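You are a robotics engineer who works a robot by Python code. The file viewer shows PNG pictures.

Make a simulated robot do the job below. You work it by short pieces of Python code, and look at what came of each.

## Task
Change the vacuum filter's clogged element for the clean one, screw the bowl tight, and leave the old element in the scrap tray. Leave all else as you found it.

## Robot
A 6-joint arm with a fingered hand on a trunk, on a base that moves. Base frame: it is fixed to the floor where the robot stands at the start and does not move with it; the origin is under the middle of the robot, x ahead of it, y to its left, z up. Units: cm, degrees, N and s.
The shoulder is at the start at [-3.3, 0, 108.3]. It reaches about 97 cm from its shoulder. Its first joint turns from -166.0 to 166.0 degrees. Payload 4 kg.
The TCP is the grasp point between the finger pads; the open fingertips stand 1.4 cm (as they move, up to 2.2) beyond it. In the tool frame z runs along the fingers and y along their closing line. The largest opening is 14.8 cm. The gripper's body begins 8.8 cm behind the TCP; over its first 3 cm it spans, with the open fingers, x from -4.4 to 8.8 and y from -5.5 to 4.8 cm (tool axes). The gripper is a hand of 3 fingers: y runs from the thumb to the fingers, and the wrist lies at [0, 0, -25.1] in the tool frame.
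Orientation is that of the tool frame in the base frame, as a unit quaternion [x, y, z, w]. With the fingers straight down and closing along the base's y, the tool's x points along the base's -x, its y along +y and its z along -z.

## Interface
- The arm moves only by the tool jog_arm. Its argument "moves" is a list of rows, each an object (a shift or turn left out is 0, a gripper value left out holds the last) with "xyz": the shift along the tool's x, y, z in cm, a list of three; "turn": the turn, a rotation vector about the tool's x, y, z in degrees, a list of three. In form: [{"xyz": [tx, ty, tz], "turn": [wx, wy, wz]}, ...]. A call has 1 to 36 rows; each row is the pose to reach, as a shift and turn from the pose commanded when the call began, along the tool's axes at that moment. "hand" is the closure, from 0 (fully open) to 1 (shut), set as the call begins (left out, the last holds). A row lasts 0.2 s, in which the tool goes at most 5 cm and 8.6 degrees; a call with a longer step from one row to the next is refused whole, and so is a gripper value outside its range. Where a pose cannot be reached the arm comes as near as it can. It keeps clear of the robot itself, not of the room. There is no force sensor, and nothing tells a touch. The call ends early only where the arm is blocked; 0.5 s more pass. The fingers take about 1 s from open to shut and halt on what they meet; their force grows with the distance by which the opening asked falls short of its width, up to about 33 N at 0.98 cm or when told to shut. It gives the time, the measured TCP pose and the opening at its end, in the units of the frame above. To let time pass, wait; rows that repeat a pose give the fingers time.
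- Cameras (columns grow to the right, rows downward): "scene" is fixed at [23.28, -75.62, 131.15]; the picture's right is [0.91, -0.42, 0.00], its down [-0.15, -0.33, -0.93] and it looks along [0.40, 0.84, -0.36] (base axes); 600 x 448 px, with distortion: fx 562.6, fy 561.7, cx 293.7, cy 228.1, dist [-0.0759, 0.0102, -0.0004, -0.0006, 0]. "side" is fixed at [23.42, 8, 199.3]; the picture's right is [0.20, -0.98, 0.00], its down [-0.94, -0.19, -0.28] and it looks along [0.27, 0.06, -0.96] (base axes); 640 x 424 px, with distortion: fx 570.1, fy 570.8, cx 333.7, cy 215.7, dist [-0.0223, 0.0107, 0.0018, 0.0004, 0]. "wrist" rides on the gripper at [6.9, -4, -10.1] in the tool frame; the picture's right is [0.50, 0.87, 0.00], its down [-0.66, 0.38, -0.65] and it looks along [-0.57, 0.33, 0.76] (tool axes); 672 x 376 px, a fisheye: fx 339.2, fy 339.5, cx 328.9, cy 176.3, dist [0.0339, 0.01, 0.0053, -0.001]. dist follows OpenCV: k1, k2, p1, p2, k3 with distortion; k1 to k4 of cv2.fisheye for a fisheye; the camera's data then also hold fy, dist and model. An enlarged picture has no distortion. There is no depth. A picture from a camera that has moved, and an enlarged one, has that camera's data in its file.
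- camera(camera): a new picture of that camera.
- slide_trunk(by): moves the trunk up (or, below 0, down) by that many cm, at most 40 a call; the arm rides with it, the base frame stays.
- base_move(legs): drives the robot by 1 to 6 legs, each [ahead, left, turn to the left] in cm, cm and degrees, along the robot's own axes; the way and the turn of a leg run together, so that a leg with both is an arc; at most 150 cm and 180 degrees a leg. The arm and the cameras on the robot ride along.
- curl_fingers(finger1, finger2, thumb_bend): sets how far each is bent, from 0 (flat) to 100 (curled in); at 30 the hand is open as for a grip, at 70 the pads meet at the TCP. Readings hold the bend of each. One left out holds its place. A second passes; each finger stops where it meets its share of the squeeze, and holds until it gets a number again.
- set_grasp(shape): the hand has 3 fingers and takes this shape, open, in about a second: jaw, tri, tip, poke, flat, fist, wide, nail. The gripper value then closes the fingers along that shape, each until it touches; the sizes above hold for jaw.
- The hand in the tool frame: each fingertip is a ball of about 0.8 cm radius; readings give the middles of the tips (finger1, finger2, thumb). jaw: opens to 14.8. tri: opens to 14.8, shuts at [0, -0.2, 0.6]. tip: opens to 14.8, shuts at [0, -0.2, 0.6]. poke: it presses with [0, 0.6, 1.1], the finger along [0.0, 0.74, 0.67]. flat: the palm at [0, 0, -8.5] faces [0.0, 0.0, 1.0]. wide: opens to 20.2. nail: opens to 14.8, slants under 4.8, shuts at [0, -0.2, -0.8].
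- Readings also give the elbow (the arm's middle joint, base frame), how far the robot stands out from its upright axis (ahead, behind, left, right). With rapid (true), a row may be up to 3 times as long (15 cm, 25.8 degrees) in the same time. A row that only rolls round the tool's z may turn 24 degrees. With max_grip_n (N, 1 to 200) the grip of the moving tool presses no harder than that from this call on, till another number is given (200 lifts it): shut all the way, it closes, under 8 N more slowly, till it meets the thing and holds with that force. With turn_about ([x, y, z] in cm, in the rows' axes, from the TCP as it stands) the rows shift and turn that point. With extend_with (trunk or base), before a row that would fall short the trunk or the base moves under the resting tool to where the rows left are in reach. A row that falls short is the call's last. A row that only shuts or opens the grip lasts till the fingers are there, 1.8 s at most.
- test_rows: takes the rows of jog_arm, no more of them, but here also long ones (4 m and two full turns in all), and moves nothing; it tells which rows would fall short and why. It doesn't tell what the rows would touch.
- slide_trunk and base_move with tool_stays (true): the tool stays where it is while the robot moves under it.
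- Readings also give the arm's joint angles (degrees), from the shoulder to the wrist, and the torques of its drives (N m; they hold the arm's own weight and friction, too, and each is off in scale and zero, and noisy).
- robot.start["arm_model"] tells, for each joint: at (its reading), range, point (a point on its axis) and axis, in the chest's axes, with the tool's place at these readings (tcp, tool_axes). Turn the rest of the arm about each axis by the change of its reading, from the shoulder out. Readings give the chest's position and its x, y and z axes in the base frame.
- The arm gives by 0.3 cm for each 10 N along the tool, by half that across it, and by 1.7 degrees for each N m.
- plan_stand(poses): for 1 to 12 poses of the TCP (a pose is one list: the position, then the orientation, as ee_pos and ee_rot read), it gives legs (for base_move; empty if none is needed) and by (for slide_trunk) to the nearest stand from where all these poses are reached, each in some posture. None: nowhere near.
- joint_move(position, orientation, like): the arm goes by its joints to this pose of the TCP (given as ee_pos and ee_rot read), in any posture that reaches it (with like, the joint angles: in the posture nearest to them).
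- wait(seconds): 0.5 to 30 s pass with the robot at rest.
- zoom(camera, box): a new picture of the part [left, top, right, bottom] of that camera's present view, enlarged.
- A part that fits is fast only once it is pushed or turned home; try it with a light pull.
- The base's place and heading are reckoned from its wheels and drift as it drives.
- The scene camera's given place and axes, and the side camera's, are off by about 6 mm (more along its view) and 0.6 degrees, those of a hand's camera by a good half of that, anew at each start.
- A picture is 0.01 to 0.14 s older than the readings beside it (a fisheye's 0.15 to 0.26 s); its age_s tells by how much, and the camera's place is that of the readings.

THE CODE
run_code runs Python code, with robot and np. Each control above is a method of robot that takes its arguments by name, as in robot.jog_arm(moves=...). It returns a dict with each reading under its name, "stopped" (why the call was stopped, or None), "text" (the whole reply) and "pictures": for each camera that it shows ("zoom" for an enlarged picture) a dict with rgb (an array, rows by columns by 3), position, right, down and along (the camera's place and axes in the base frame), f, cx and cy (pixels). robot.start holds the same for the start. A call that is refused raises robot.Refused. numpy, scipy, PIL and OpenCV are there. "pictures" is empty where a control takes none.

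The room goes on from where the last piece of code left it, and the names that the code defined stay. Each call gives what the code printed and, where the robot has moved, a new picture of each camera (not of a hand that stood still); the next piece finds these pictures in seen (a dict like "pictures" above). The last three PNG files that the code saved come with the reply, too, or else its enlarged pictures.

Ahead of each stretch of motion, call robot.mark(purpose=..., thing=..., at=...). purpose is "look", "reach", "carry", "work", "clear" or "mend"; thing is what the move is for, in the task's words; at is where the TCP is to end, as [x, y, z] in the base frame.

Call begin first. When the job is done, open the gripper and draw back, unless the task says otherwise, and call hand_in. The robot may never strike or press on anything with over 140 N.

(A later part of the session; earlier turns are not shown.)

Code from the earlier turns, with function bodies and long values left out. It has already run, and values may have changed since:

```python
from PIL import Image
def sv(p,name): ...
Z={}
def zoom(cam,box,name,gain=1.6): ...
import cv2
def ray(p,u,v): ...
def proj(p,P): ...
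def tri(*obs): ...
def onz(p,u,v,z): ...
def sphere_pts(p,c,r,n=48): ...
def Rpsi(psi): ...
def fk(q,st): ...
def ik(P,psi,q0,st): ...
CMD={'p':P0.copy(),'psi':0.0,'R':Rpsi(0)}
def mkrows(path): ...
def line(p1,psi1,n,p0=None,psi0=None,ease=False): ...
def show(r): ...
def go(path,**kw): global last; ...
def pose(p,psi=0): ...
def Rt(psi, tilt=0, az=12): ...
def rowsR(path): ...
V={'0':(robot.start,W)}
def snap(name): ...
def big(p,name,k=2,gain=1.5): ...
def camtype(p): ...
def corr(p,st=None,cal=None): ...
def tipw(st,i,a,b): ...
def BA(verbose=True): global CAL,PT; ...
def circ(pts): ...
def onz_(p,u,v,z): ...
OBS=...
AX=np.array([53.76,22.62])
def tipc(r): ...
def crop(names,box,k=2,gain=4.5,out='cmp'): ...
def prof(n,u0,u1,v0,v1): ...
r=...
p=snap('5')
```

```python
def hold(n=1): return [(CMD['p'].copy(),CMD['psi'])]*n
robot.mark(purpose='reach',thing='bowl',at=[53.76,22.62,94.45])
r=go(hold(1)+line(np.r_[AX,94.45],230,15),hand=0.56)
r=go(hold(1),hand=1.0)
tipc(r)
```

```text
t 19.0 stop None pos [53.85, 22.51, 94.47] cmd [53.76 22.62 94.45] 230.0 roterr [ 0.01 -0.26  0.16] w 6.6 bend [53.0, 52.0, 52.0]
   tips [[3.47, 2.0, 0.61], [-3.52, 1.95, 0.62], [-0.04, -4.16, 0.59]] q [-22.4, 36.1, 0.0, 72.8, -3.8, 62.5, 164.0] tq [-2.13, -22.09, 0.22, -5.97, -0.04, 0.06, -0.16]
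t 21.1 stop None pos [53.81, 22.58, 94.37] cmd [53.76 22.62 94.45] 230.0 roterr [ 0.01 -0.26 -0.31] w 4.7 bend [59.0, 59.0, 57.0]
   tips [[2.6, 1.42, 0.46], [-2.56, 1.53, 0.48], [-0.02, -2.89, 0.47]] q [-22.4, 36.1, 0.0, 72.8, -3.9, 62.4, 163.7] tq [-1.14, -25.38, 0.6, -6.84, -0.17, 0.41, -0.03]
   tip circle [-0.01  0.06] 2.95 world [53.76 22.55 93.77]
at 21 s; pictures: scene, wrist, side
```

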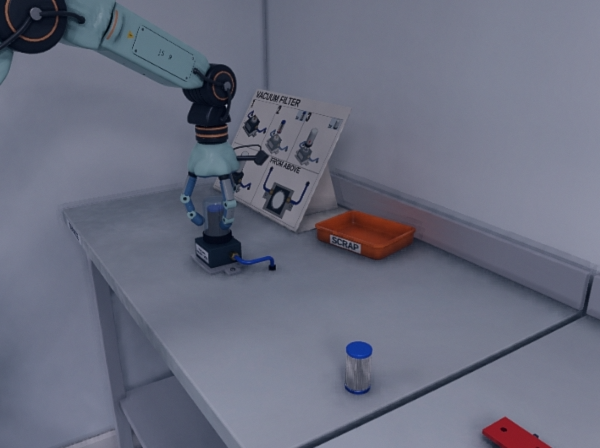

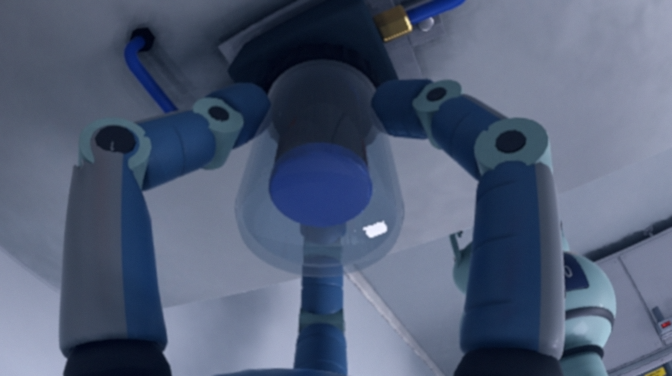

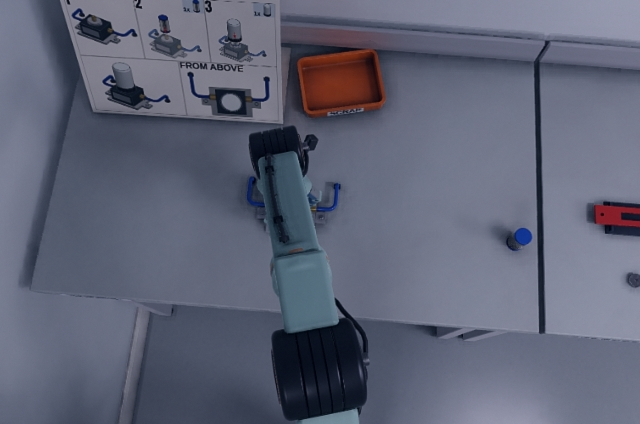

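```python
def collar(name=None):
    p=robot.zoom(camera='scene',box=[190,195,250,250])['pictures']['zoom']
    if name: Z[name]=p;Image.fromarray(np.clip(p['rgb']*2.5,0,255).astype('uint8')).save(name+'.png')
    return collar_h(p)
def collar_h(p):
    pr=p['rgb'][280:380,265:305].astype(float).mean((1,2))
    i=np.argmax((pr<23)&(np.roll(pr,-8)<20)&(np.roll(pr,-20)<20))
    v=280+i-1+(pr[i-1]-23)/(pr[i-1]-pr[i])
    return round((340.45-v)/38.8,3)
print([collar_h(Z[n]) for n in('b0','b1','b2')],collar())
robot.mark(purpose='work',thing='bowl',at=[53.76,22.62,94.75])
turned=325
for psi,z in((120,94.65),(10,94.7),(-100,94.75)):
    r=go(line(np.r_[AX,z],psi,6));turned+=110
    h=collar('b3');print('turned',turned,'collar',h,'thread',round(turned/360*.152,3))
    if h>turned/360*.152+0.08: break
```

```text
[np.float64(-0.001), np.float64(0.023), np.float64(0.138)] 0.137
t 22.7 stop None pos [53.9, 22.62, 94.35] cmd [53.76 22.62 94.65] 120.0 roterr [ 0.16 -0.04 -0.26] w 4.68 bend [59.0, 59.0, 57.0]
   tips [[2.48, 1.49, 0.57], [-2.56, 1.53, 0.48], [-0.02, -2.89, 0.47]] q [-22.4, 36.0, 0.0, 72.9, -3.9, 62.4, 53.7] tq [-0.9, -26.48, 0.44, -7.97, -0.5, 0.53, -0.14]
turned 435 collar 0.182 thread 0.184
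t 24.3 stop None pos [53.77, 22.58, 94.47] cmd [53.76 22.62 94.7 ] 10.0 roterr [ 0.12  0.1  -0.02] w 4.68 bend [59.0, 59.0, 57.0]
   tips [[2.48, 1.49, 0.57], [-2.56, 1.53, 0.48], [-0.02, -2.89, 0.47]] q [-22.5, 35.9, 0.0, 73.0, -4.2, 62.4, -55.8] tq [-2.55, -27.7, 0.44, -9.65, -0.04, -0.41, -0.06]
turned 545 collar 0.23 thread 0.23
t 25.9 stop None pos [53.89, 22.42, 94.54] cmd [53.76 22.62 94.75] -100.0 roterr [-0.16 -0.01  0.02] w 4.64 bend [59.0, 58.0, 57.0]
   tips [[2.48, 1.49, 0.57], [-2.56, 1.53, 0.48], [-0.02, -2.89, 0.47]] q [-22.5, 36.1, 0.0, 72.5, -4.0, 62.9, -166.0] tq [-2.68, -27.86, 0.66, -8.84, 0.14, -0.39, -0.07]
turned 655 collar 0.28 thread 0.277
at 26 s; pictures: scene, wrist, side, b3.png
```

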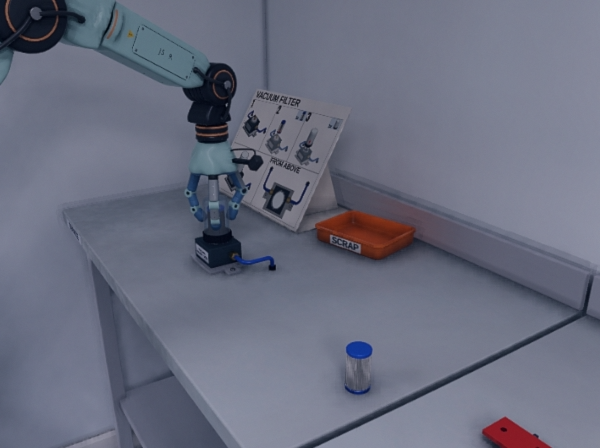

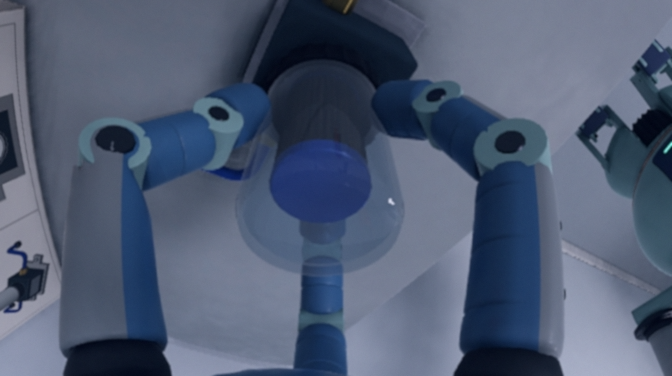

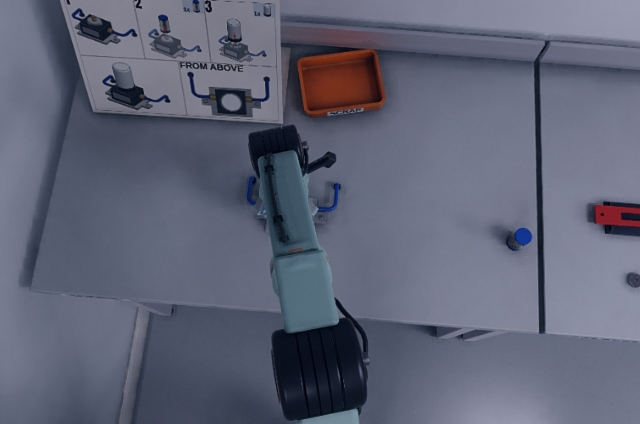

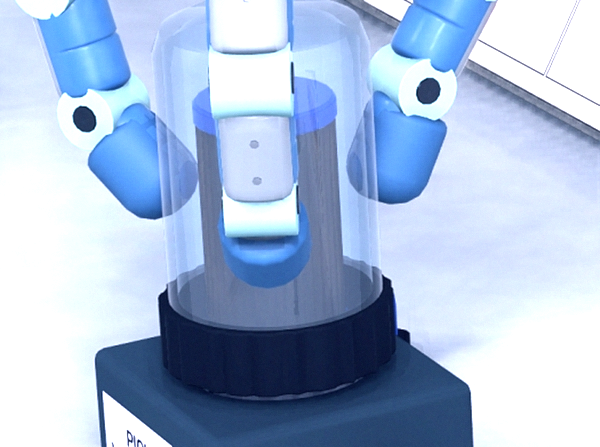

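```python
def stroke_out(z0):
    global turned
    robot.mark(purpose='reach',thing='bowl',at=[53.76,22.62,z0])
    go(hold(1)+line(np.r_[AX,z0],230,15),hand=0.56)
    tipc(go(hold(1),hand=1.0))
    robot.mark(purpose='work',thing='bowl',at=[53.76,22.62,z0+.3])
    for psi,dz in((147.5,.18),(65,.22),(-17.5,.26),(-100,.3)):
        r=go(line(np.r_[AX,z0+dz],psi,4));turned+=82.5
        h=collar('b3');print('turned',turned,'collar',h,'thread',round(turned/360*.153,3))
        if h>turned/360*.153+0.06: return True
    return False
free=stroke_out(94.6);print(free)
```

```text
t 30.7 stop None pos [53.75, 22.67, 94.64] cmd [53.76 22.62 94.6 ] 230.0 roterr [-0.05 -0.1  -0.1 ] w 6.54 bend [52.0, 53.0, 52.0]
   tips [[3.49, 2.02, 0.61], [-3.52, 2.0, 0.57], [-0.03, -4.06, 0.67]] q [-22.5, 36.0, 0.0, 72.6, -3.8, 62.8, 163.8] tq [-1.9, -22.13, 0.3, -6.03, 0.02, -0.03, -0.11]
t 32.8 stop None pos [53.86, 22.66, 94.58] cmd [53.76 22.62 94.6 ] 230.0 roterr [-0.05 -0.1  -0.2 ] w 4.58 bend [59.0, 59.0, 58.0]
   tips [[2.62, 1.5, 0.45], [-2.46, 1.52, 0.46], [0.02, -2.87, 0.46]] q [-22.5, 36.1, 0.0, 72.6, -3.8, 62.8, 163.7] tq [-0.94, -23.98, 0.72, -5.98, -0.18, 0.59, -0.09]
   tip circle [0.07 0.06] 2.93 world [53.86 22.57 93.98]
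t 34.1 stop None pos [53.82, 22.67, 94.57] cmd [53.76 22.62 94.78] 147.5 roterr [-0.05 -0.25  0.09] w 4.51 bend [59.0, 59.0, 58.0]
   tips [[2.62, 1.5, 0.45], [-2.46, 1.52, 0.46], [0.02, -2.87, 0.46]] q [-22.6, 35.9, 0.0, 72.9, -4.2, 62.8, 81.7] tq [-1.12, -25.26, 0.32, -7.38, -0.3, 0.83, -0.14]
turned 737.5 collar 0.31 thread 0.313
t 35.4 stop None pos [53.83, 22.63, 94.61] cmd [53.76 22.62 94.82] 65.0 roterr [ 0.04 -0.16 -0.16] w 4.51 bend [59.0, 59.0, 58.0]
   tips [[2.47, 1.5, 0.55], [-2.6, 1.54, 0.47], [0.02, -2.87, 0.46]] q [-22.6, 35.7, 0.0, 73.1, -4.3, 62.5, -0.9] tq [-2.05, -27.66, 0.55, -8.76, 0.05, -0.25, -0.16]
turned 820.0 collar 0.349 thread 0.348
t 36.6 stop None pos [53.82, 22.5, 94.61] cmd [53.76 22.62 94.86] -17.5 roterr [-0.23 -0.03 -0.45] w 4.51 bend [59.0, 59.0, 58.0]
   tips [[2.47, 1.5, 0.55], [-2.6, 1.54, 0.47], [0.02, -2.87, 0.46]] q [-22.4, 35.7, 0.0, 73.0, -3.8, 62.5, -83.8] tq [-3.71, -27.26, 0.5, -8.29, 0.28, 0.13, -0.14]
turned 902.5 collar 0.382 thread 0.384
t 37.9 stop None pos [53.84, 22.53, 94.64] cmd [53.76 22.62 94.9 ] -100.0 roterr [-0.07 -0.09 -0.07] w 4.58 bend [59.0, 59.0, 58.0]
   tips [[2.47, 1.5, 0.55], [-2.6, 1.54, 0.47], [0.02, -2.87, 0.46]] q [-22.4, 35.9, 0.0, 72.6, -3.8, 62.9, -166.2] tq [-0.87, -27.1, 0.32, -8.75, -0.39, 0.21, -0.08]
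turned 985.0 collar 0.418 thread 0.419
False
at 38 s; pictures: scene, wrist, side, b3.png
```

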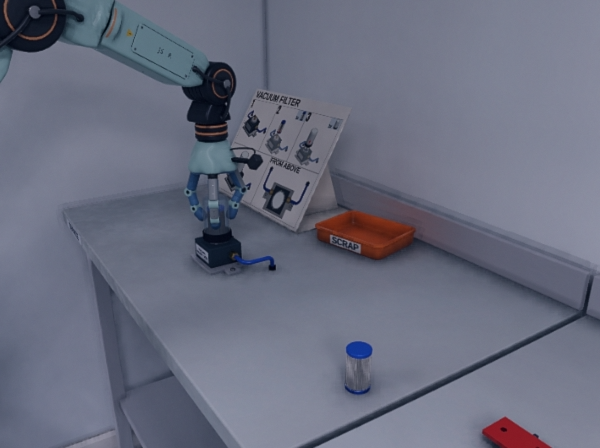

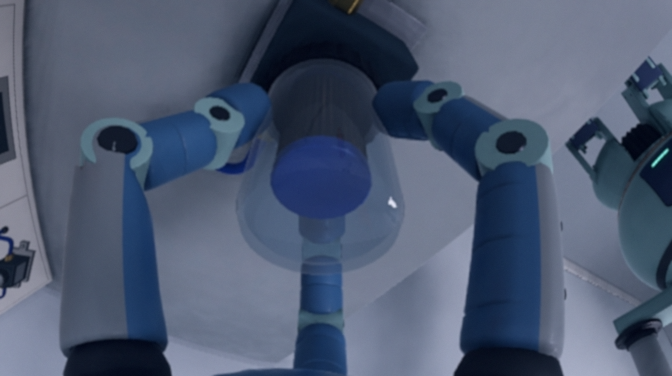

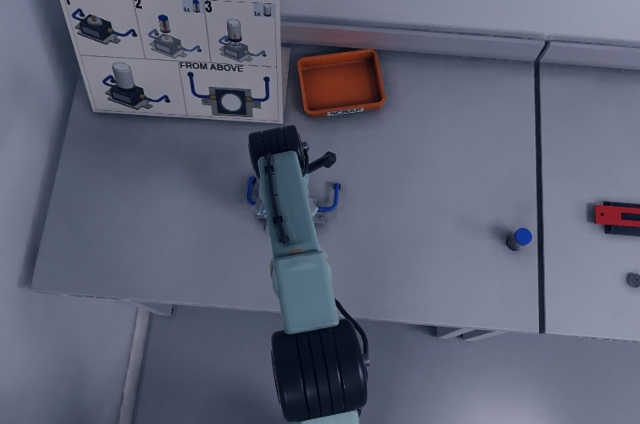

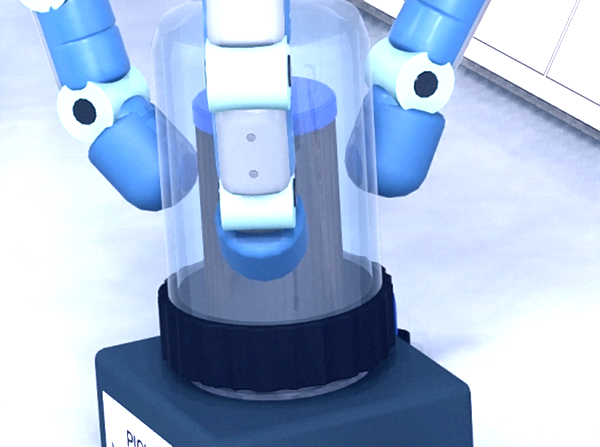

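```python
free=stroke_out(94.74);print(free)
```

```text
t 42.5 stop None pos [53.93, 22.45, 94.79] cmd [53.76 22.62 94.74] 230.0 roterr [ 0.    0.   -0.05] w 6.6 bend [53.0, 52.0, 52.0]
   tips [[3.48, 2.07, 0.63], [-3.65, 2.05, 0.61], [0.0, -4.05, 0.55]] q [-22.5, 35.8, 0.0, 72.8, -4.1, 62.8, 164.0] tq [-2.46, -21.75, 0.38, -6.7, -0.02, 0.06, -0.12]
t 43.9 stop None pos [53.78, 22.45, 94.74] cmd [53.76 22.62 94.74] 230.0 roterr [-0.1   0.05 -0.05] w 4.74 bend [59.0, 59.0, 57.0]
   tips [[2.49, 1.54, 0.41], [-2.64, 1.51, 0.43], [0.03, -2.97, 0.49]] q [-22.5, 35.8, 0.0, 72.8, -4.1, 62.8, 164.1] tq [-2.06, -22.8, 0.4, -6.83, -0.08, 0.09, -0.14]
   tip circle [-0.07  0.01] 2.98 world [53.73 22.49 94.14]
t 45.1 stop None pos [53.83, 22.5, 94.79] cmd [53.76 22.62 94.92] 147.5 roterr [-0.14  0.08 -0.13] w 4.7 bend [59.0, 59.0, 57.0]
   tips [[2.49, 1.54, 0.41], [-2.52, 1.49, 0.54], [0.03, -2.97, 0.49]] q [-22.6, 35.6, 0.0, 73.1, -4.2, 62.4, 81.6] tq [-2.5, -24.35, 0.49, -6.27, 0.25, 1.19, -0.15]
turned 1067.5 collar 0.451 thread 0.454
t 46.3 stop None pos [53.83, 22.58, 95.03] cmd [53.76 22.62 94.96] 65.0 roterr [-0.25  0.03 -0.07] w 4.7 bend [59.0, 59.0, 57.0]
   tips [[2.49, 1.54, 0.41], [-2.55, 1.46, 0.52], [0.03, -2.97, 0.49]] q [-22.5, 35.5, 0.0, 73.0, -4.1, 62.6, -1.0] tq [-2.08, -22.59, 0.33, -6.0, 0.09, 0.14, -0.03]
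turned 1150.0 collar 0.676 thread 0.489
True
at 46 s; pictures: scene, wrist, side, b3.png
```

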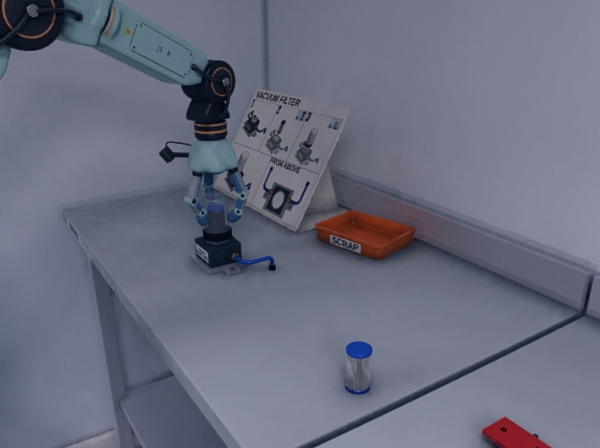

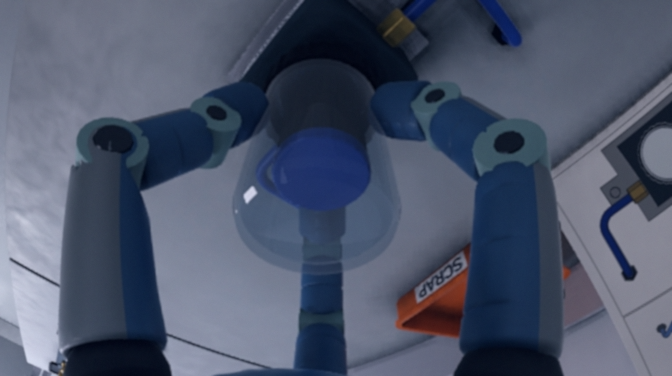

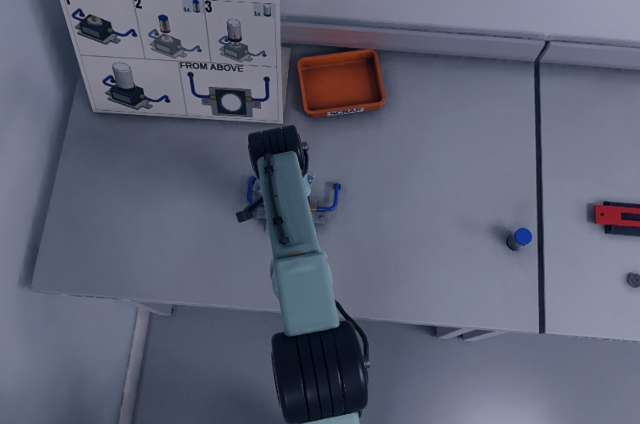

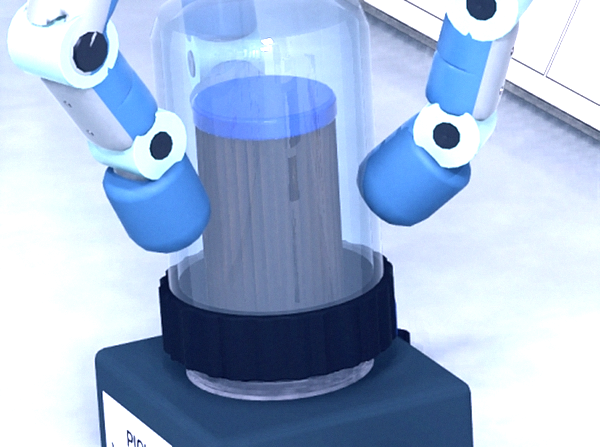

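```python
zoom('scene',[188,230,248,280],'hs',2.2)
p=snap('6');big(p,'w6')
cs=corr(Z['hs'])
for nm in('pFR','pFL','screwR'): print(nm,proj(cs,PT[nm]))
```

```text
pFR [[238.02743952 383.8224027 ]]
pFL [[ 53.98662799 221.4787724 ]]
screwR [[429.82903018 342.401463  ]]
at 46 s; pictures: hs.png, w6.png
```

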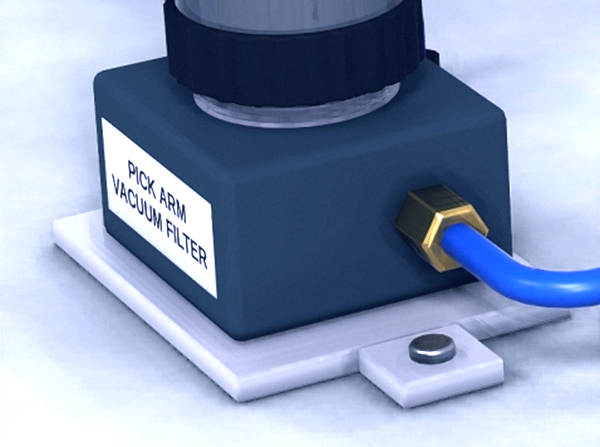

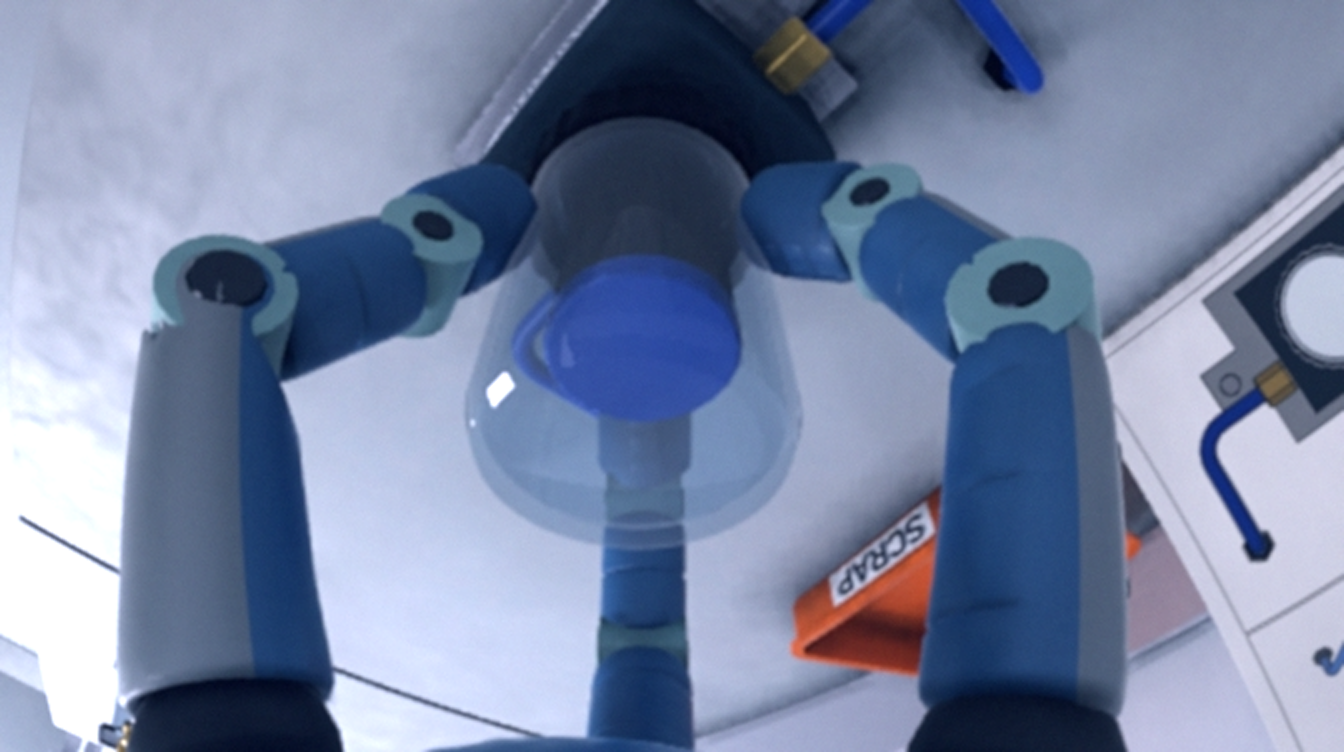

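```python
def spline_path(pts,psis,step=3.5,dpsi=8.0,slow_end=True,slow_start=True):
    # pts: polyline from the commanded pose; corners are given explicitly
    P=np.array([CMD['p']]+[np.array(p,float) for p in pts]);A=np.array([CMD['psi']]+list(psis),float);out=[]
    for i in range(len(P)-1):
        n=int(np.ceil(max(np.linalg.norm(P[i+1]-P[i])/step,abs(A[i+1]-A[i])/dpsi,1)-1e-6))
        out+=line(P[i+1],A[i+1],n,P[i],A[i])
    return out
def bez(P,n):
    from math import comb
    P=np.array(P,float);m=len(P)-1;t=np.linspace(0,1,400)
    C=sum(comb(m,k)*np.outer(t**k*(1-t)**(m-k),P[k]) for k in range(m+1))
    L=np.r_[0,np.cumsum(np.linalg.norm(np.diff(C,axis=0),axis=1))]
    return [np.array([np.interp(s,L,C[:,j]) for j in range(3)]) for s in L[-1]*np.arange(1,n+1)/n]
BP=np.array([47.,5.])
robot.mark(purpose='carry',thing='bowl',at=[47,5,89.95])
pth=[(np.r_[AX,z],65) for z in(95.8,97.3,99.2,101.1,103.0)]
arc=bez([np.r_[AX,103.0],np.r_[AX,107.5],np.r_[BP,107],np.r_[BP,95]],8)
pth+=[(p,65-25*(k+1)/8) for k,p in enumerate(arc)]
pth+=[(np.r_[BP,z],40) for z in(92.6,91.1,90.3)]
print(np.array([p for p,_ in pth]).round(1))
r=go(pth)
zoom('scene',[190,230,290,330],'bt',2.0)
zoom('scene',[190,195,250,250],'el',2.5)
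```

```text
[[ 53.8  22.6  95.8]
 [ 53.8  22.6  97.3]
 [ 53.8  22.6  99.2]
 [ 53.8  22.6 101.1]
 [ 53.8  22.6 103. ]
 [ 53.   20.6 105.1]
 [ 51.9  17.7 105.6]
 [ 50.7  14.7 105.4]
 [ 49.6  11.8 104.5]
 [ 48.6   9.1 103.1]
 [ 47.7   6.9 101. ]
 [ 47.2   5.5  98.2]
 [ 47.    5.   95. ]
 [ 47.    5.   92.6]
 [ 47.    5.   91.1]
 [ 47.    5.   90.3]]
t 49.9 stop None pos [46.96, 5.0, 90.5] cmd [47.   5.  90.3] 40.0 roterr [-0.07  0.15 -0.01] w 4.7 bend [59.0, 59.0, 57.0]
   tips [[2.49, 1.54, 0.41], [-2.55, 1.46, 0.52], [0.03, -2.97, 0.49]] q [-5.7, 23.9, 0.0, 102.3, -1.0, 44.6, -43.7] tq [-0.98, -19.2, 0.41, -4.92, 0.0, 0.03, -0.1]
at 50 s; pictures: scene, wrist, side, bt.png, el.png
```

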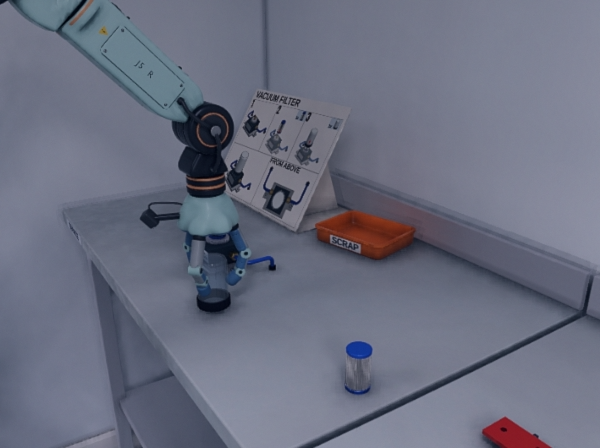

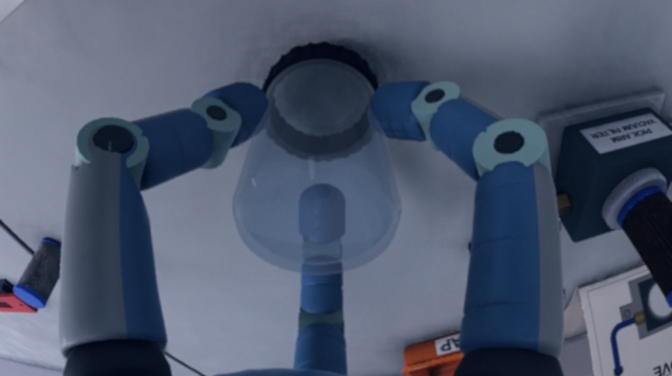

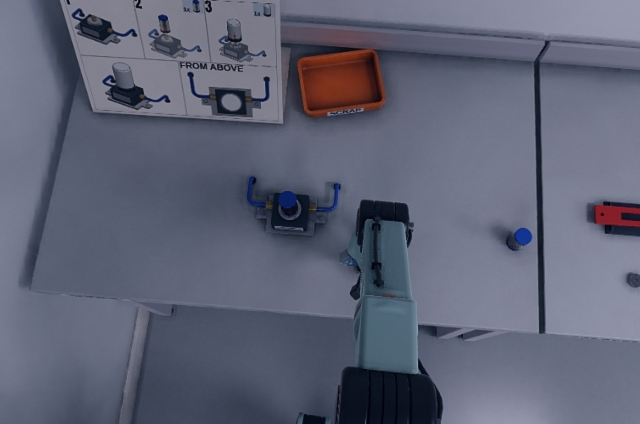

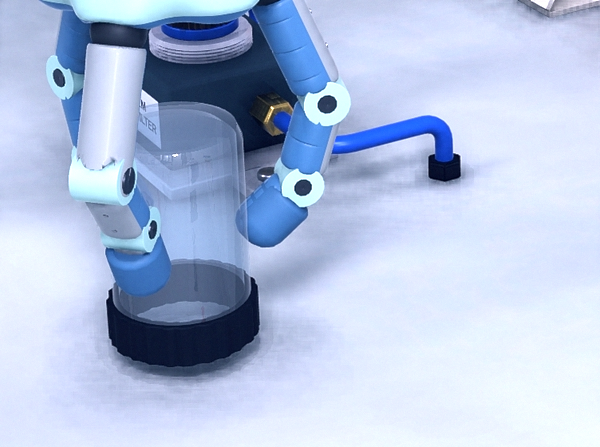

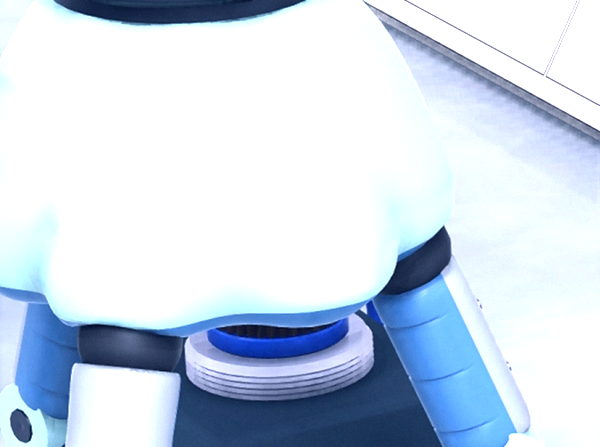

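```python
r=go([(np.r_[BP,90.0],40),(np.r_[BP,89.8],40)])
zoom('scene',[185,270,245,320],'bt',2.0)
```

```text
t 51.2 stop None pos [46.92, 4.86, 89.9] cmd [47.   5.  89.8] 40.0 roterr [-0.07  0.15  0.13] w 4.7 bend [59.0, 59.0, 57.0]
   tips [[2.49, 1.54, 0.41], [-2.55, 1.46, 0.52], [0.03, -2.97, 0.49]] q [-5.7, 24.4, 0.0, 102.5, -1.0, 43.8, -43.6] tq [-0.64, -19.19, 0.46, -4.94, 0.05, 0.06, -0.15]
at 51 s; pictures: scene, wrist, side, bt.png
```

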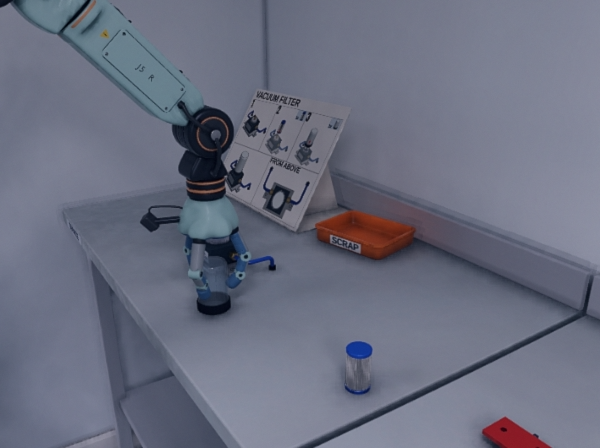

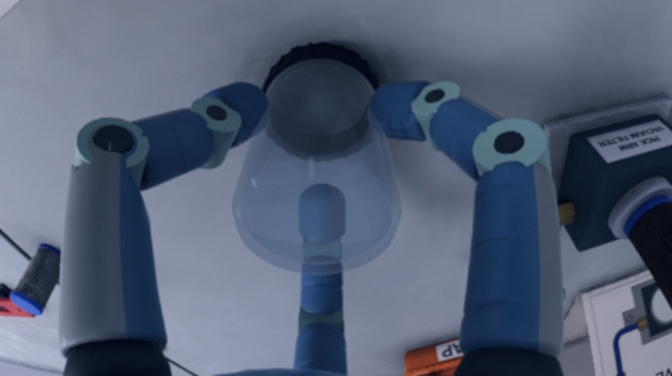

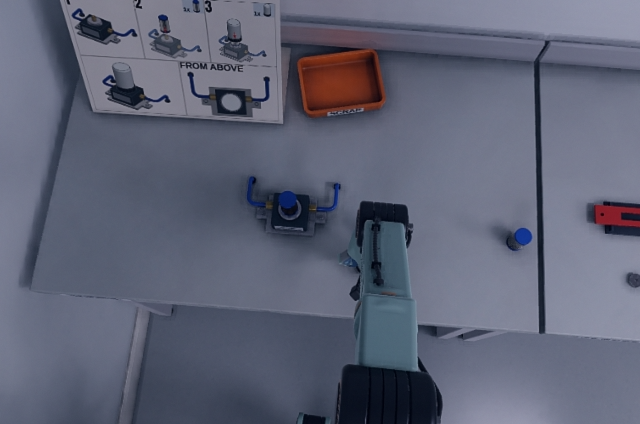

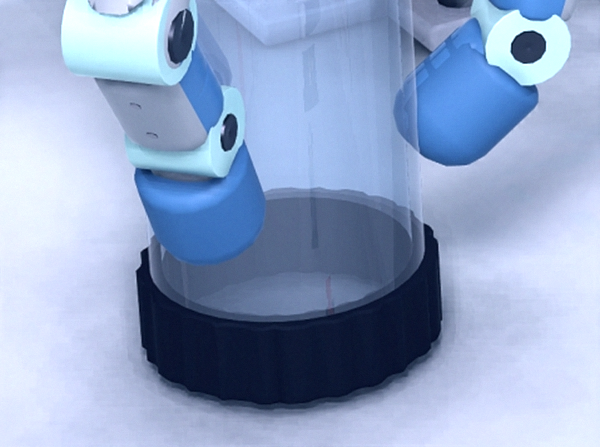

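```python
r=go([(np.r_[BP,89.6],40)])
Z['bt0']=Z['bt'];zoom('scene',[185,270,245,320],'bt',2.0)
for n in('bt0','bt'): print(prof(n,270,310,315,335).round(0))
```

```text
t 51.7 stop None pos [47.07, 5.0, 89.62] cmd [47.   5.  89.6] 40.0 roterr [-0.07  0.15  0.13] w 4.7 bend [59.0, 59.0, 57.0]
   tips [[2.49, 1.54, 0.41], [-2.55, 1.46, 0.52], [0.03, -2.97, 0.49]] q [-5.8, 24.7, 0.0, 102.4, -1.1, 43.7, -43.5] tq [-1.02, -18.87, 0.39, -4.74, -0.06, 0.06, -0.05]
[47. 42. 43. 43. 40. 33. 23. 14. 13. 15. 16. 18. 18. 18. 16. 15. 14. 14.
 14. 14.]
[69. 67. 66. 59. 48. 42. 43. 43. 40. 35. 24. 15. 14. 15. 16. 17. 19. 18.
 17. 15.]
at 52 s; pictures: scene, wrist, side, bt.png
```

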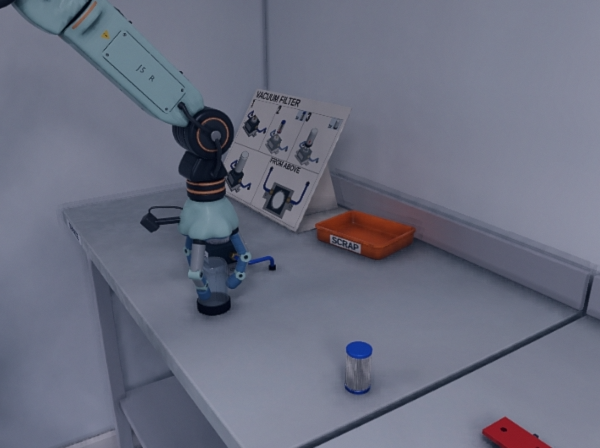

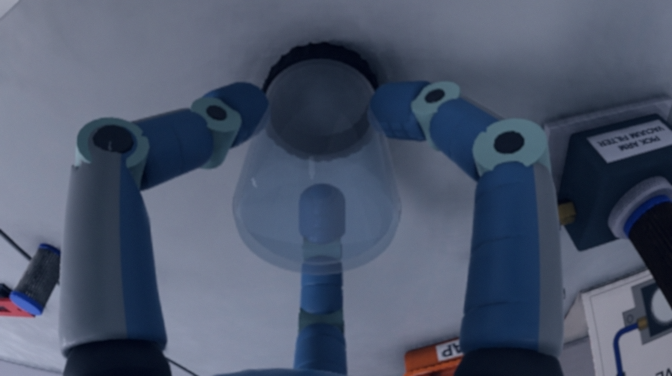

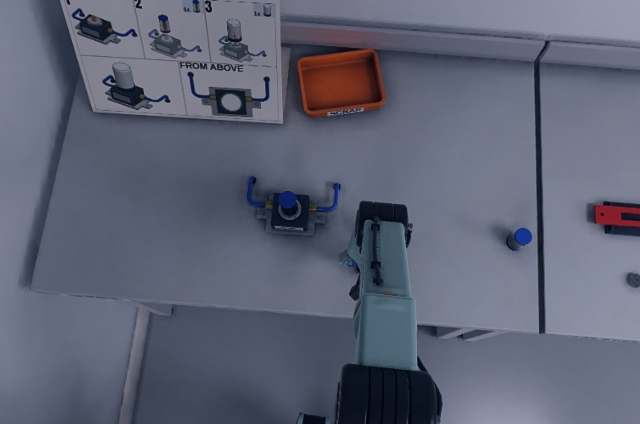

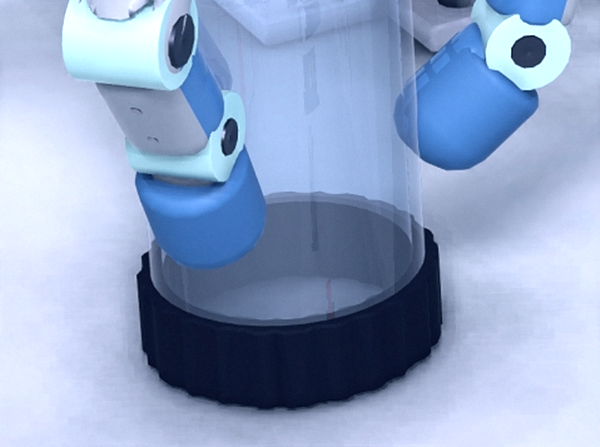

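```python
robot.mark(purpose='clear',thing='bowl',at=[47,5,96.5])
r=go(hold(1),hand=0.56)
zoom('scene',[185,270,245,320],'bt',2.0);print(prof('bt',270,310,315,335).round(0))
pb=snap('7')
robot.mark(purpose='reach',thing='clogged element',at=[53.8,22.57,94.9])
AX=np.array([53.78,22.58])
pth=[(np.r_[BP,z],40) for z in(91.2,93.6,96.2)]
arc=bez([np.r_[BP,96.2],np.r_[BP,100.5],np.r_[AX,102.5],np.r_[AX,98.2]],7)
pth+=[(p,40-22*(k+1)/7) for k,p in enumerate(arc)]
pth+=[(np.r_[AX,z],18) for z in(96.2,94.9)]
print(np.array([p for p,_ in pth]).round(1))
r=go(pth)
p=snap('8');big(p,'w8')
zoom('scene',[190,195,250,250],'el0',2.5)
```

```text
t 52.9 stop None pos [47.07, 4.99, 89.61] cmd [47.   5.  89.6] 40.0 roterr [-0.07  0.15  0.13] w 6.44 bend [52.0, 52.0, 53.0]
   tips [[3.42, 2.03, 0.64], [-3.5, 1.98, 0.66], [0.03, -3.95, 0.66]] q [-5.8, 24.7, 0.0, 102.4, -1.0, 43.6, -43.5] tq [-1.23, -18.28, 0.37, -4.97, 0.07, 0.14, -0.15]
[73. 73. 73. 73. 70. 62. 50. 43. 42. 43. 41. 35. 26. 15. 13. 15. 16. 17.
 18. 18.]
[[ 47.    5.   91.2]
 [ 47.    5.   93.6]
 [ 47.    5.   96.2]
 [ 47.7   6.7  98.4]
 [ 48.7   9.4  99.5]
 [ 49.8  12.2 100.2]
 [ 50.8  15.  100.5]
 [ 51.9  17.8 100.6]
 [ 53.   20.6 100.1]
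 [ 53.8  22.6  98.2]
 [ 53.8  22.6  96.2]
 [ 53.8  22.6  94.9]]
t 55.8 stop None pos [53.79, 22.59, 94.89] cmd [53.78 22.58 94.9 ] 18.0 roterr [-0.02 -0.11  0.06] w 6.41 bend [52.0, 52.0, 53.0]
   tips [[3.42, 2.03, 0.64], [-3.5, 1.98, 0.66], [0.03, -3.95, 0.66]] q [-22.5, 35.8, 0.0, 72.5, -4.0, 63.0, -47.9] tq [-1.64, -22.21, 0.56, -6.24, 0.06, 0.1, -0.2]
at 56 s; pictures: scene, wrist, side, bt.png, w8.png, el0.png
```

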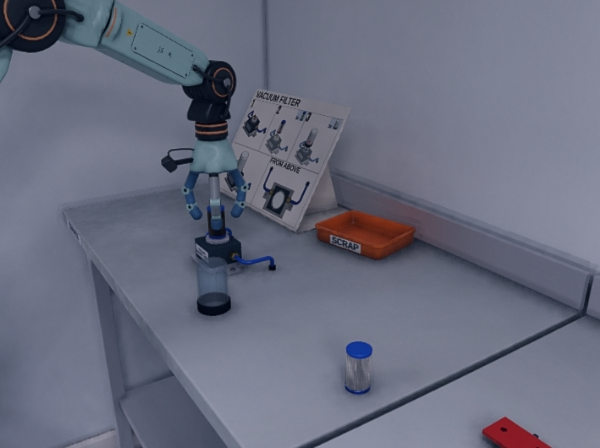

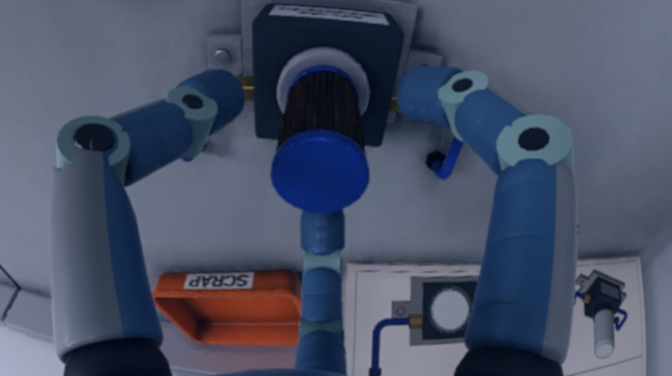

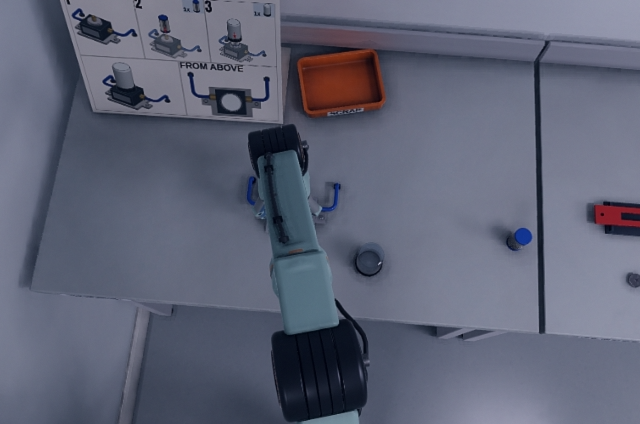

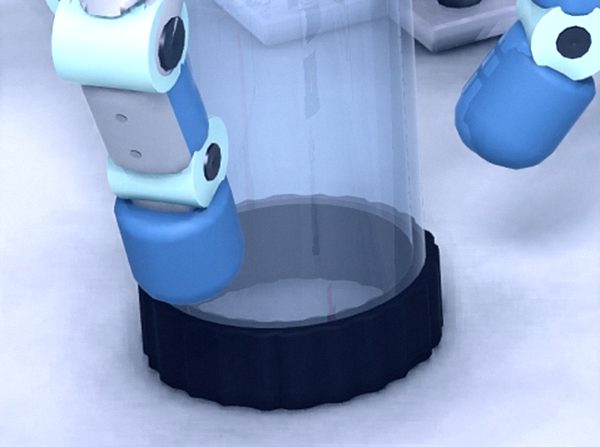

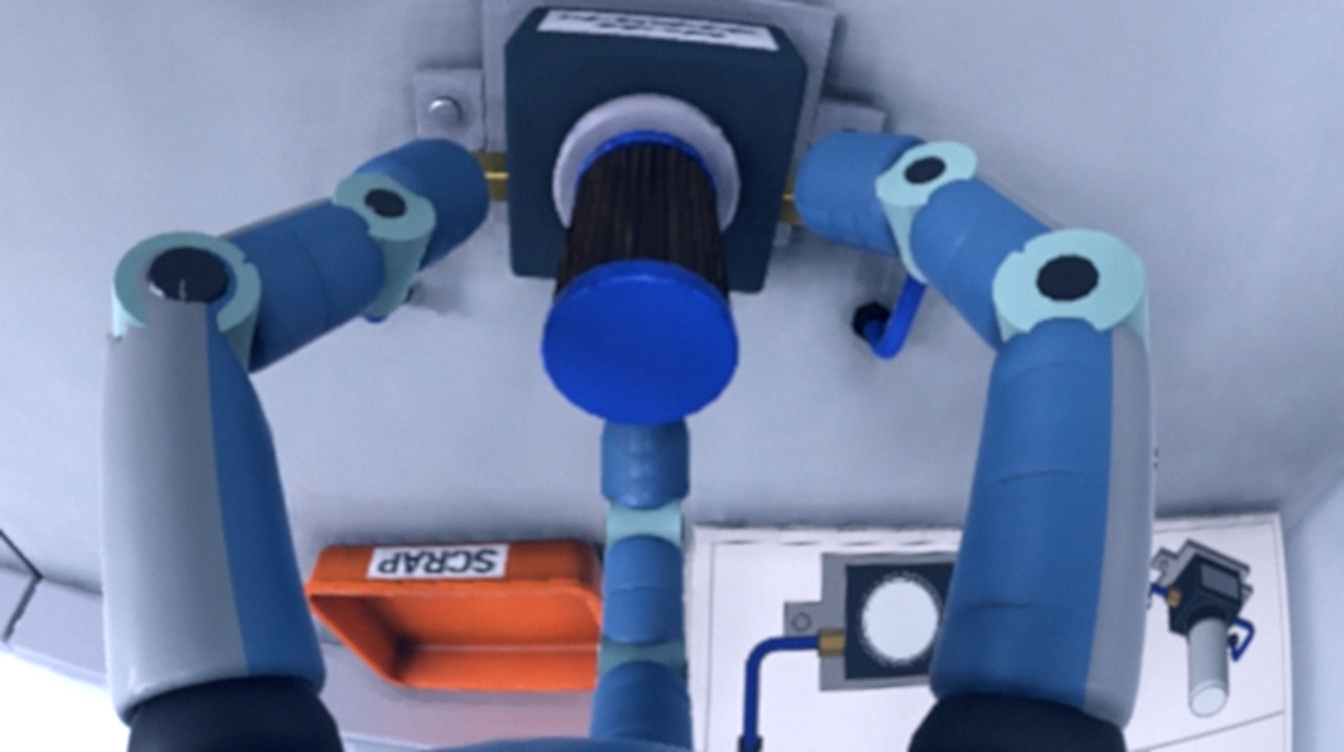

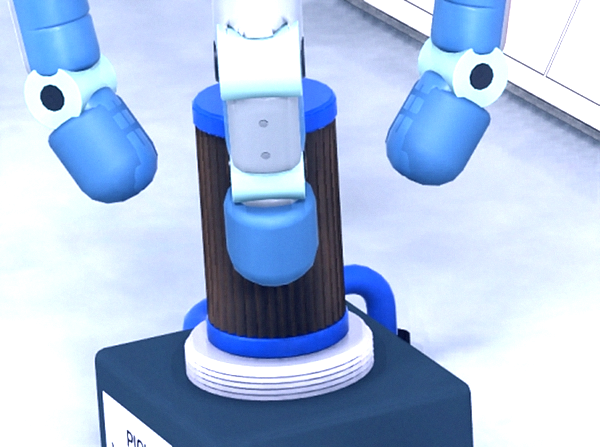

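```python
WB=[250,20,394,220]
zoom('wrist',WB,'ref_open',2.0)
r=go(hold(1),hand=1.0,max_grip_n=20);tipc(r)
zoom('wrist',WB,'ref_grip',2.0);refst=r
robot.mark(purpose='work',thing='clogged element',at=[53.78,22.58,99])
r=go([(np.r_[AX,z],18) for z in(95.1,95.3,95.55)]);tipc(r)
zoom('scene',[190,195,250,250],'el1',2.5)
```

```text
t 58.3 stop None pos [53.71, 22.58, 94.82] cmd [53.78 22.58 94.9 ] 18.0 roterr [-0.02 -0.11 -0.17] w 2.84 bend [63.0, 63.0, 62.0]
   tips [[1.91, 0.99, 0.56], [-1.76, 1.17, 0.46], [0.07, -2.06, 0.4]] q [-22.5, 35.7, 0.0, 72.8, -4.0, 62.9, -47.9] tq [-2.35, -24.35, 0.73, -7.78, -0.01, 0.09, -0.01]
   tip circle [0.02 0.05] 2.11 world [53.7  22.63 94.22]
t 60.0 stop None pos [53.74, 22.49, 95.51] cmd [53.78 22.58 95.55] 18.0 roterr [-0.13 -0.1   0.06] w 2.81 bend [63.0, 63.0, 62.0]
   tips [[1.76, 1.19, 0.64], [-1.86, 0.99, 0.63], [0.07, -2.06, 0.4]] q [-22.5, 35.4, 0.0, 72.3, -4.0, 63.7, -47.9] tq [-1.9, -22.42, 0.24, -5.82, 0.0, 0.02, -0.07]
   tip circle [0.01 0.04] 2.1 world [53.74 22.53 94.91]
at 60 s; pictures: scene, wrist, side, ref_open.png, ref_grip.png, el1.png
```

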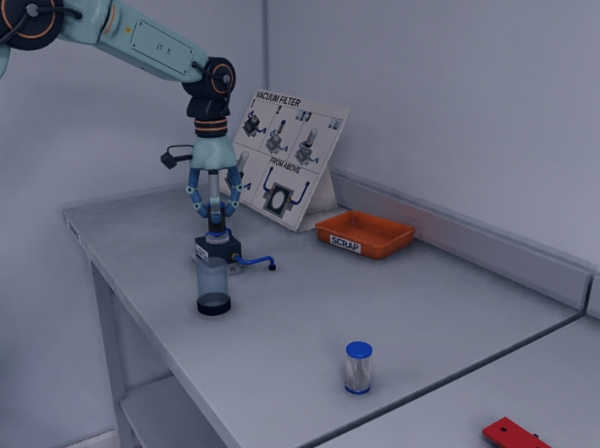

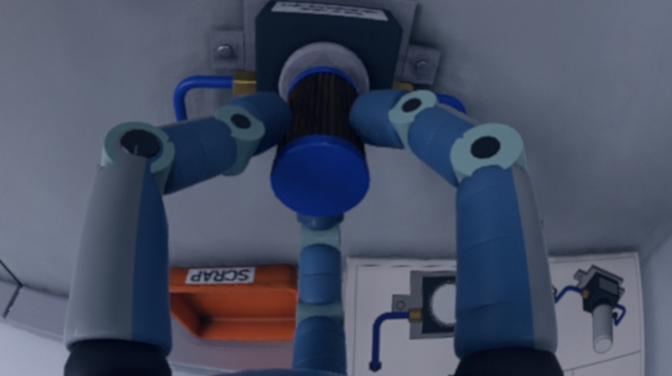

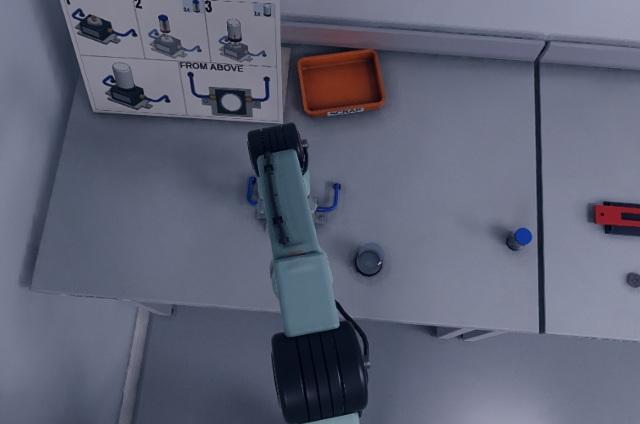

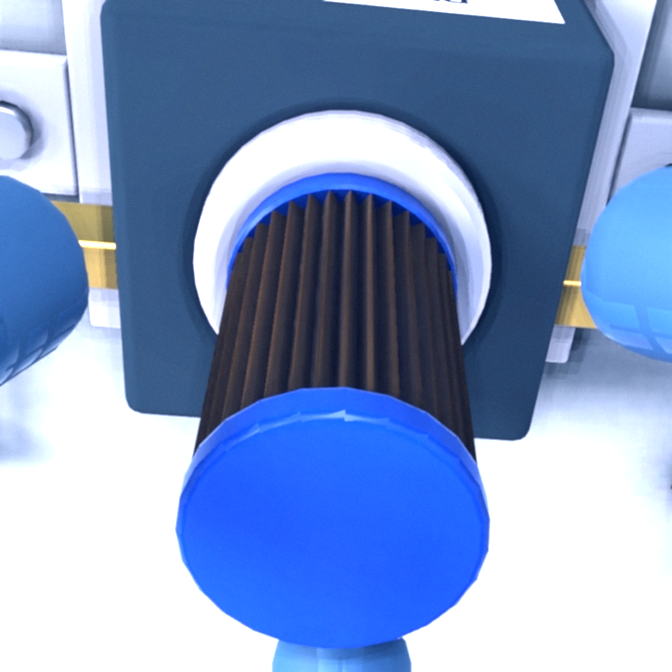

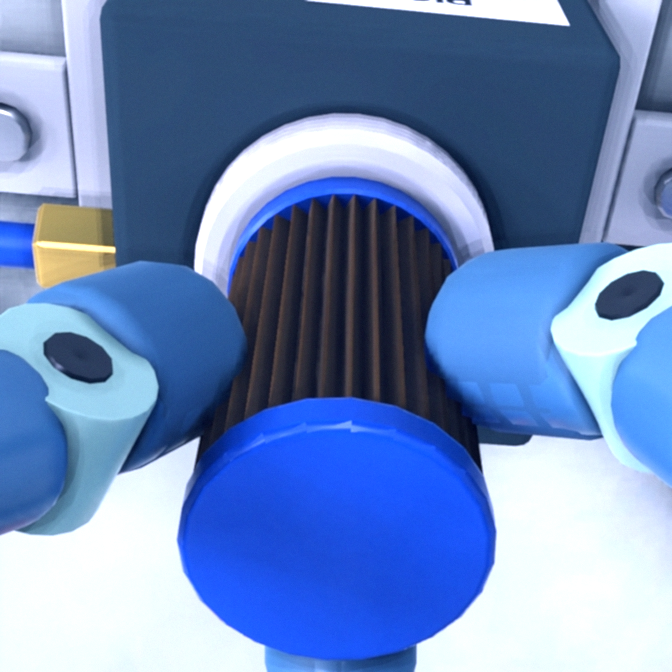

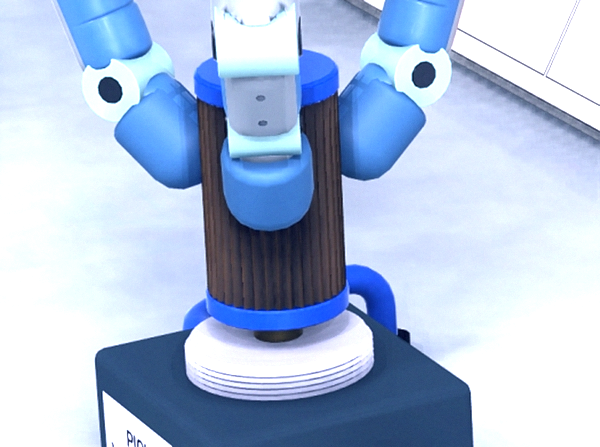

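```python
s8=V['8'][0];w8=V['8'][1]
OBS+=[('lab1',w8,s8,254,271.8,.8),('lab2',w8,s8,187,273.2,.8),('screwR',w8,s8,221.5,55,.8),('nutL',w8,s8,435,160,1.2)]
c8=corr(Z['ref_open'],s8)
c,rad=circ([onz_(c8,u,v,96.12) for u,v in[(181,530),(487,530),(335,647),(338,416),(222,610),(445,612)]]);print(c,rad)
uv=proj(c8,np.r_[c,96.12])[0];OBS+=[('old',Z['ref_open'],s8,uv[0],uv[1],4)]
BA()
cst,cct=corr(Z['st']),corr(Z['ct'])
print('label top',tri((cst,261,363),(cct,126,220)),tri((cst,430,341),(cct,277,271)))
zr=tri((cst,345,344),(cct,175,225))
for zz in(88.4,):
    rim=[onz(cst,u,v,zz) for u,v in[(135,119),(478,77),(520,311),(168,358)]];print('inner rim',rim)
    print([onz(cct,u,v,zz) for u,v in[(234,102),(547,192),(365,276),(58,171)]])
print('floor',onz(cst,322,240,85.1))
```

```text
[53.92736541 22.45774977] 1.6602284024367955
scene [ 0.33  0.62 -0.51  0.34 -0.09 -0.39]
side [-0.12 -0.34  0.36 -0.16  0.11 -0.2 ]
wrist [-0.18  0.36  0.21  0.22 -0.33 -0.41]
sd wrist [0.07 0.05 0.18 0.12 0.15 0.13] tip [ 0.09 -0.11]
lab1 [77.28 19.81 85.62] [0.11 0.08 0.22]
lab2 [79.99 12.27 85.68] [0.11 0.09 0.22]
new [ 57.13 -23.87  91.15] [0.09 0.08 0.21]
nutL [60.   32.48 84.62] [0.09 0.12 0.27]
nutR [61.81 14.5  85.59] [0.08 0.09 0.23]
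old [53.8  22.54 96.16] [0.03 0.03 0.18]
pBL [57.28 28.09 84.81] [0.06 0.09 0.29]
pBR [58.33 18.1  85.38] [0.08 0.08 0.21]
pFL [49.33 27.08 85.37] [0.07 0.07 0.2 ]
pFR [50.47 17.12 85.38] [0.07 0.09 0.2 ]
screwR [54.46 16.37 85.86] [0.04 0.04 0.2 ]
[('old', (np.float64(0.1), np.float64(2.8))), ('screwR', (np.float64(0.1), np.float64(-1.3))), (2, (np.float64(1.3), np.float64(-0.4))), (0, (np.float64(0.9), np.float64(1.3))), (1, (np.float64(1.9), np.float64(0.5)))]
label top (array([77.19, 19.7 , 87.62]), [0.02, 0.02]) (array([79.89, 12.24, 87.62]), [0.06, 0.06])
inner rim [array([87.97, 27.98, 88.4 ]), array([93.42, 12.54, 88.4 ]), array([81.76,  8.44, 88.4 ]), array([76.19, 23.85, 88.4 ])]
[array([87.86, 28.73, 88.4 ]), array([93.75, 13.12, 88.4 ]), array([81.77,  8.76, 88.4 ]), array([76.39, 24.26, 88.4 ])]
floor [85.29 18.41 85.1 ]
at 60 s; pictures: none, as the robot has not moved
```

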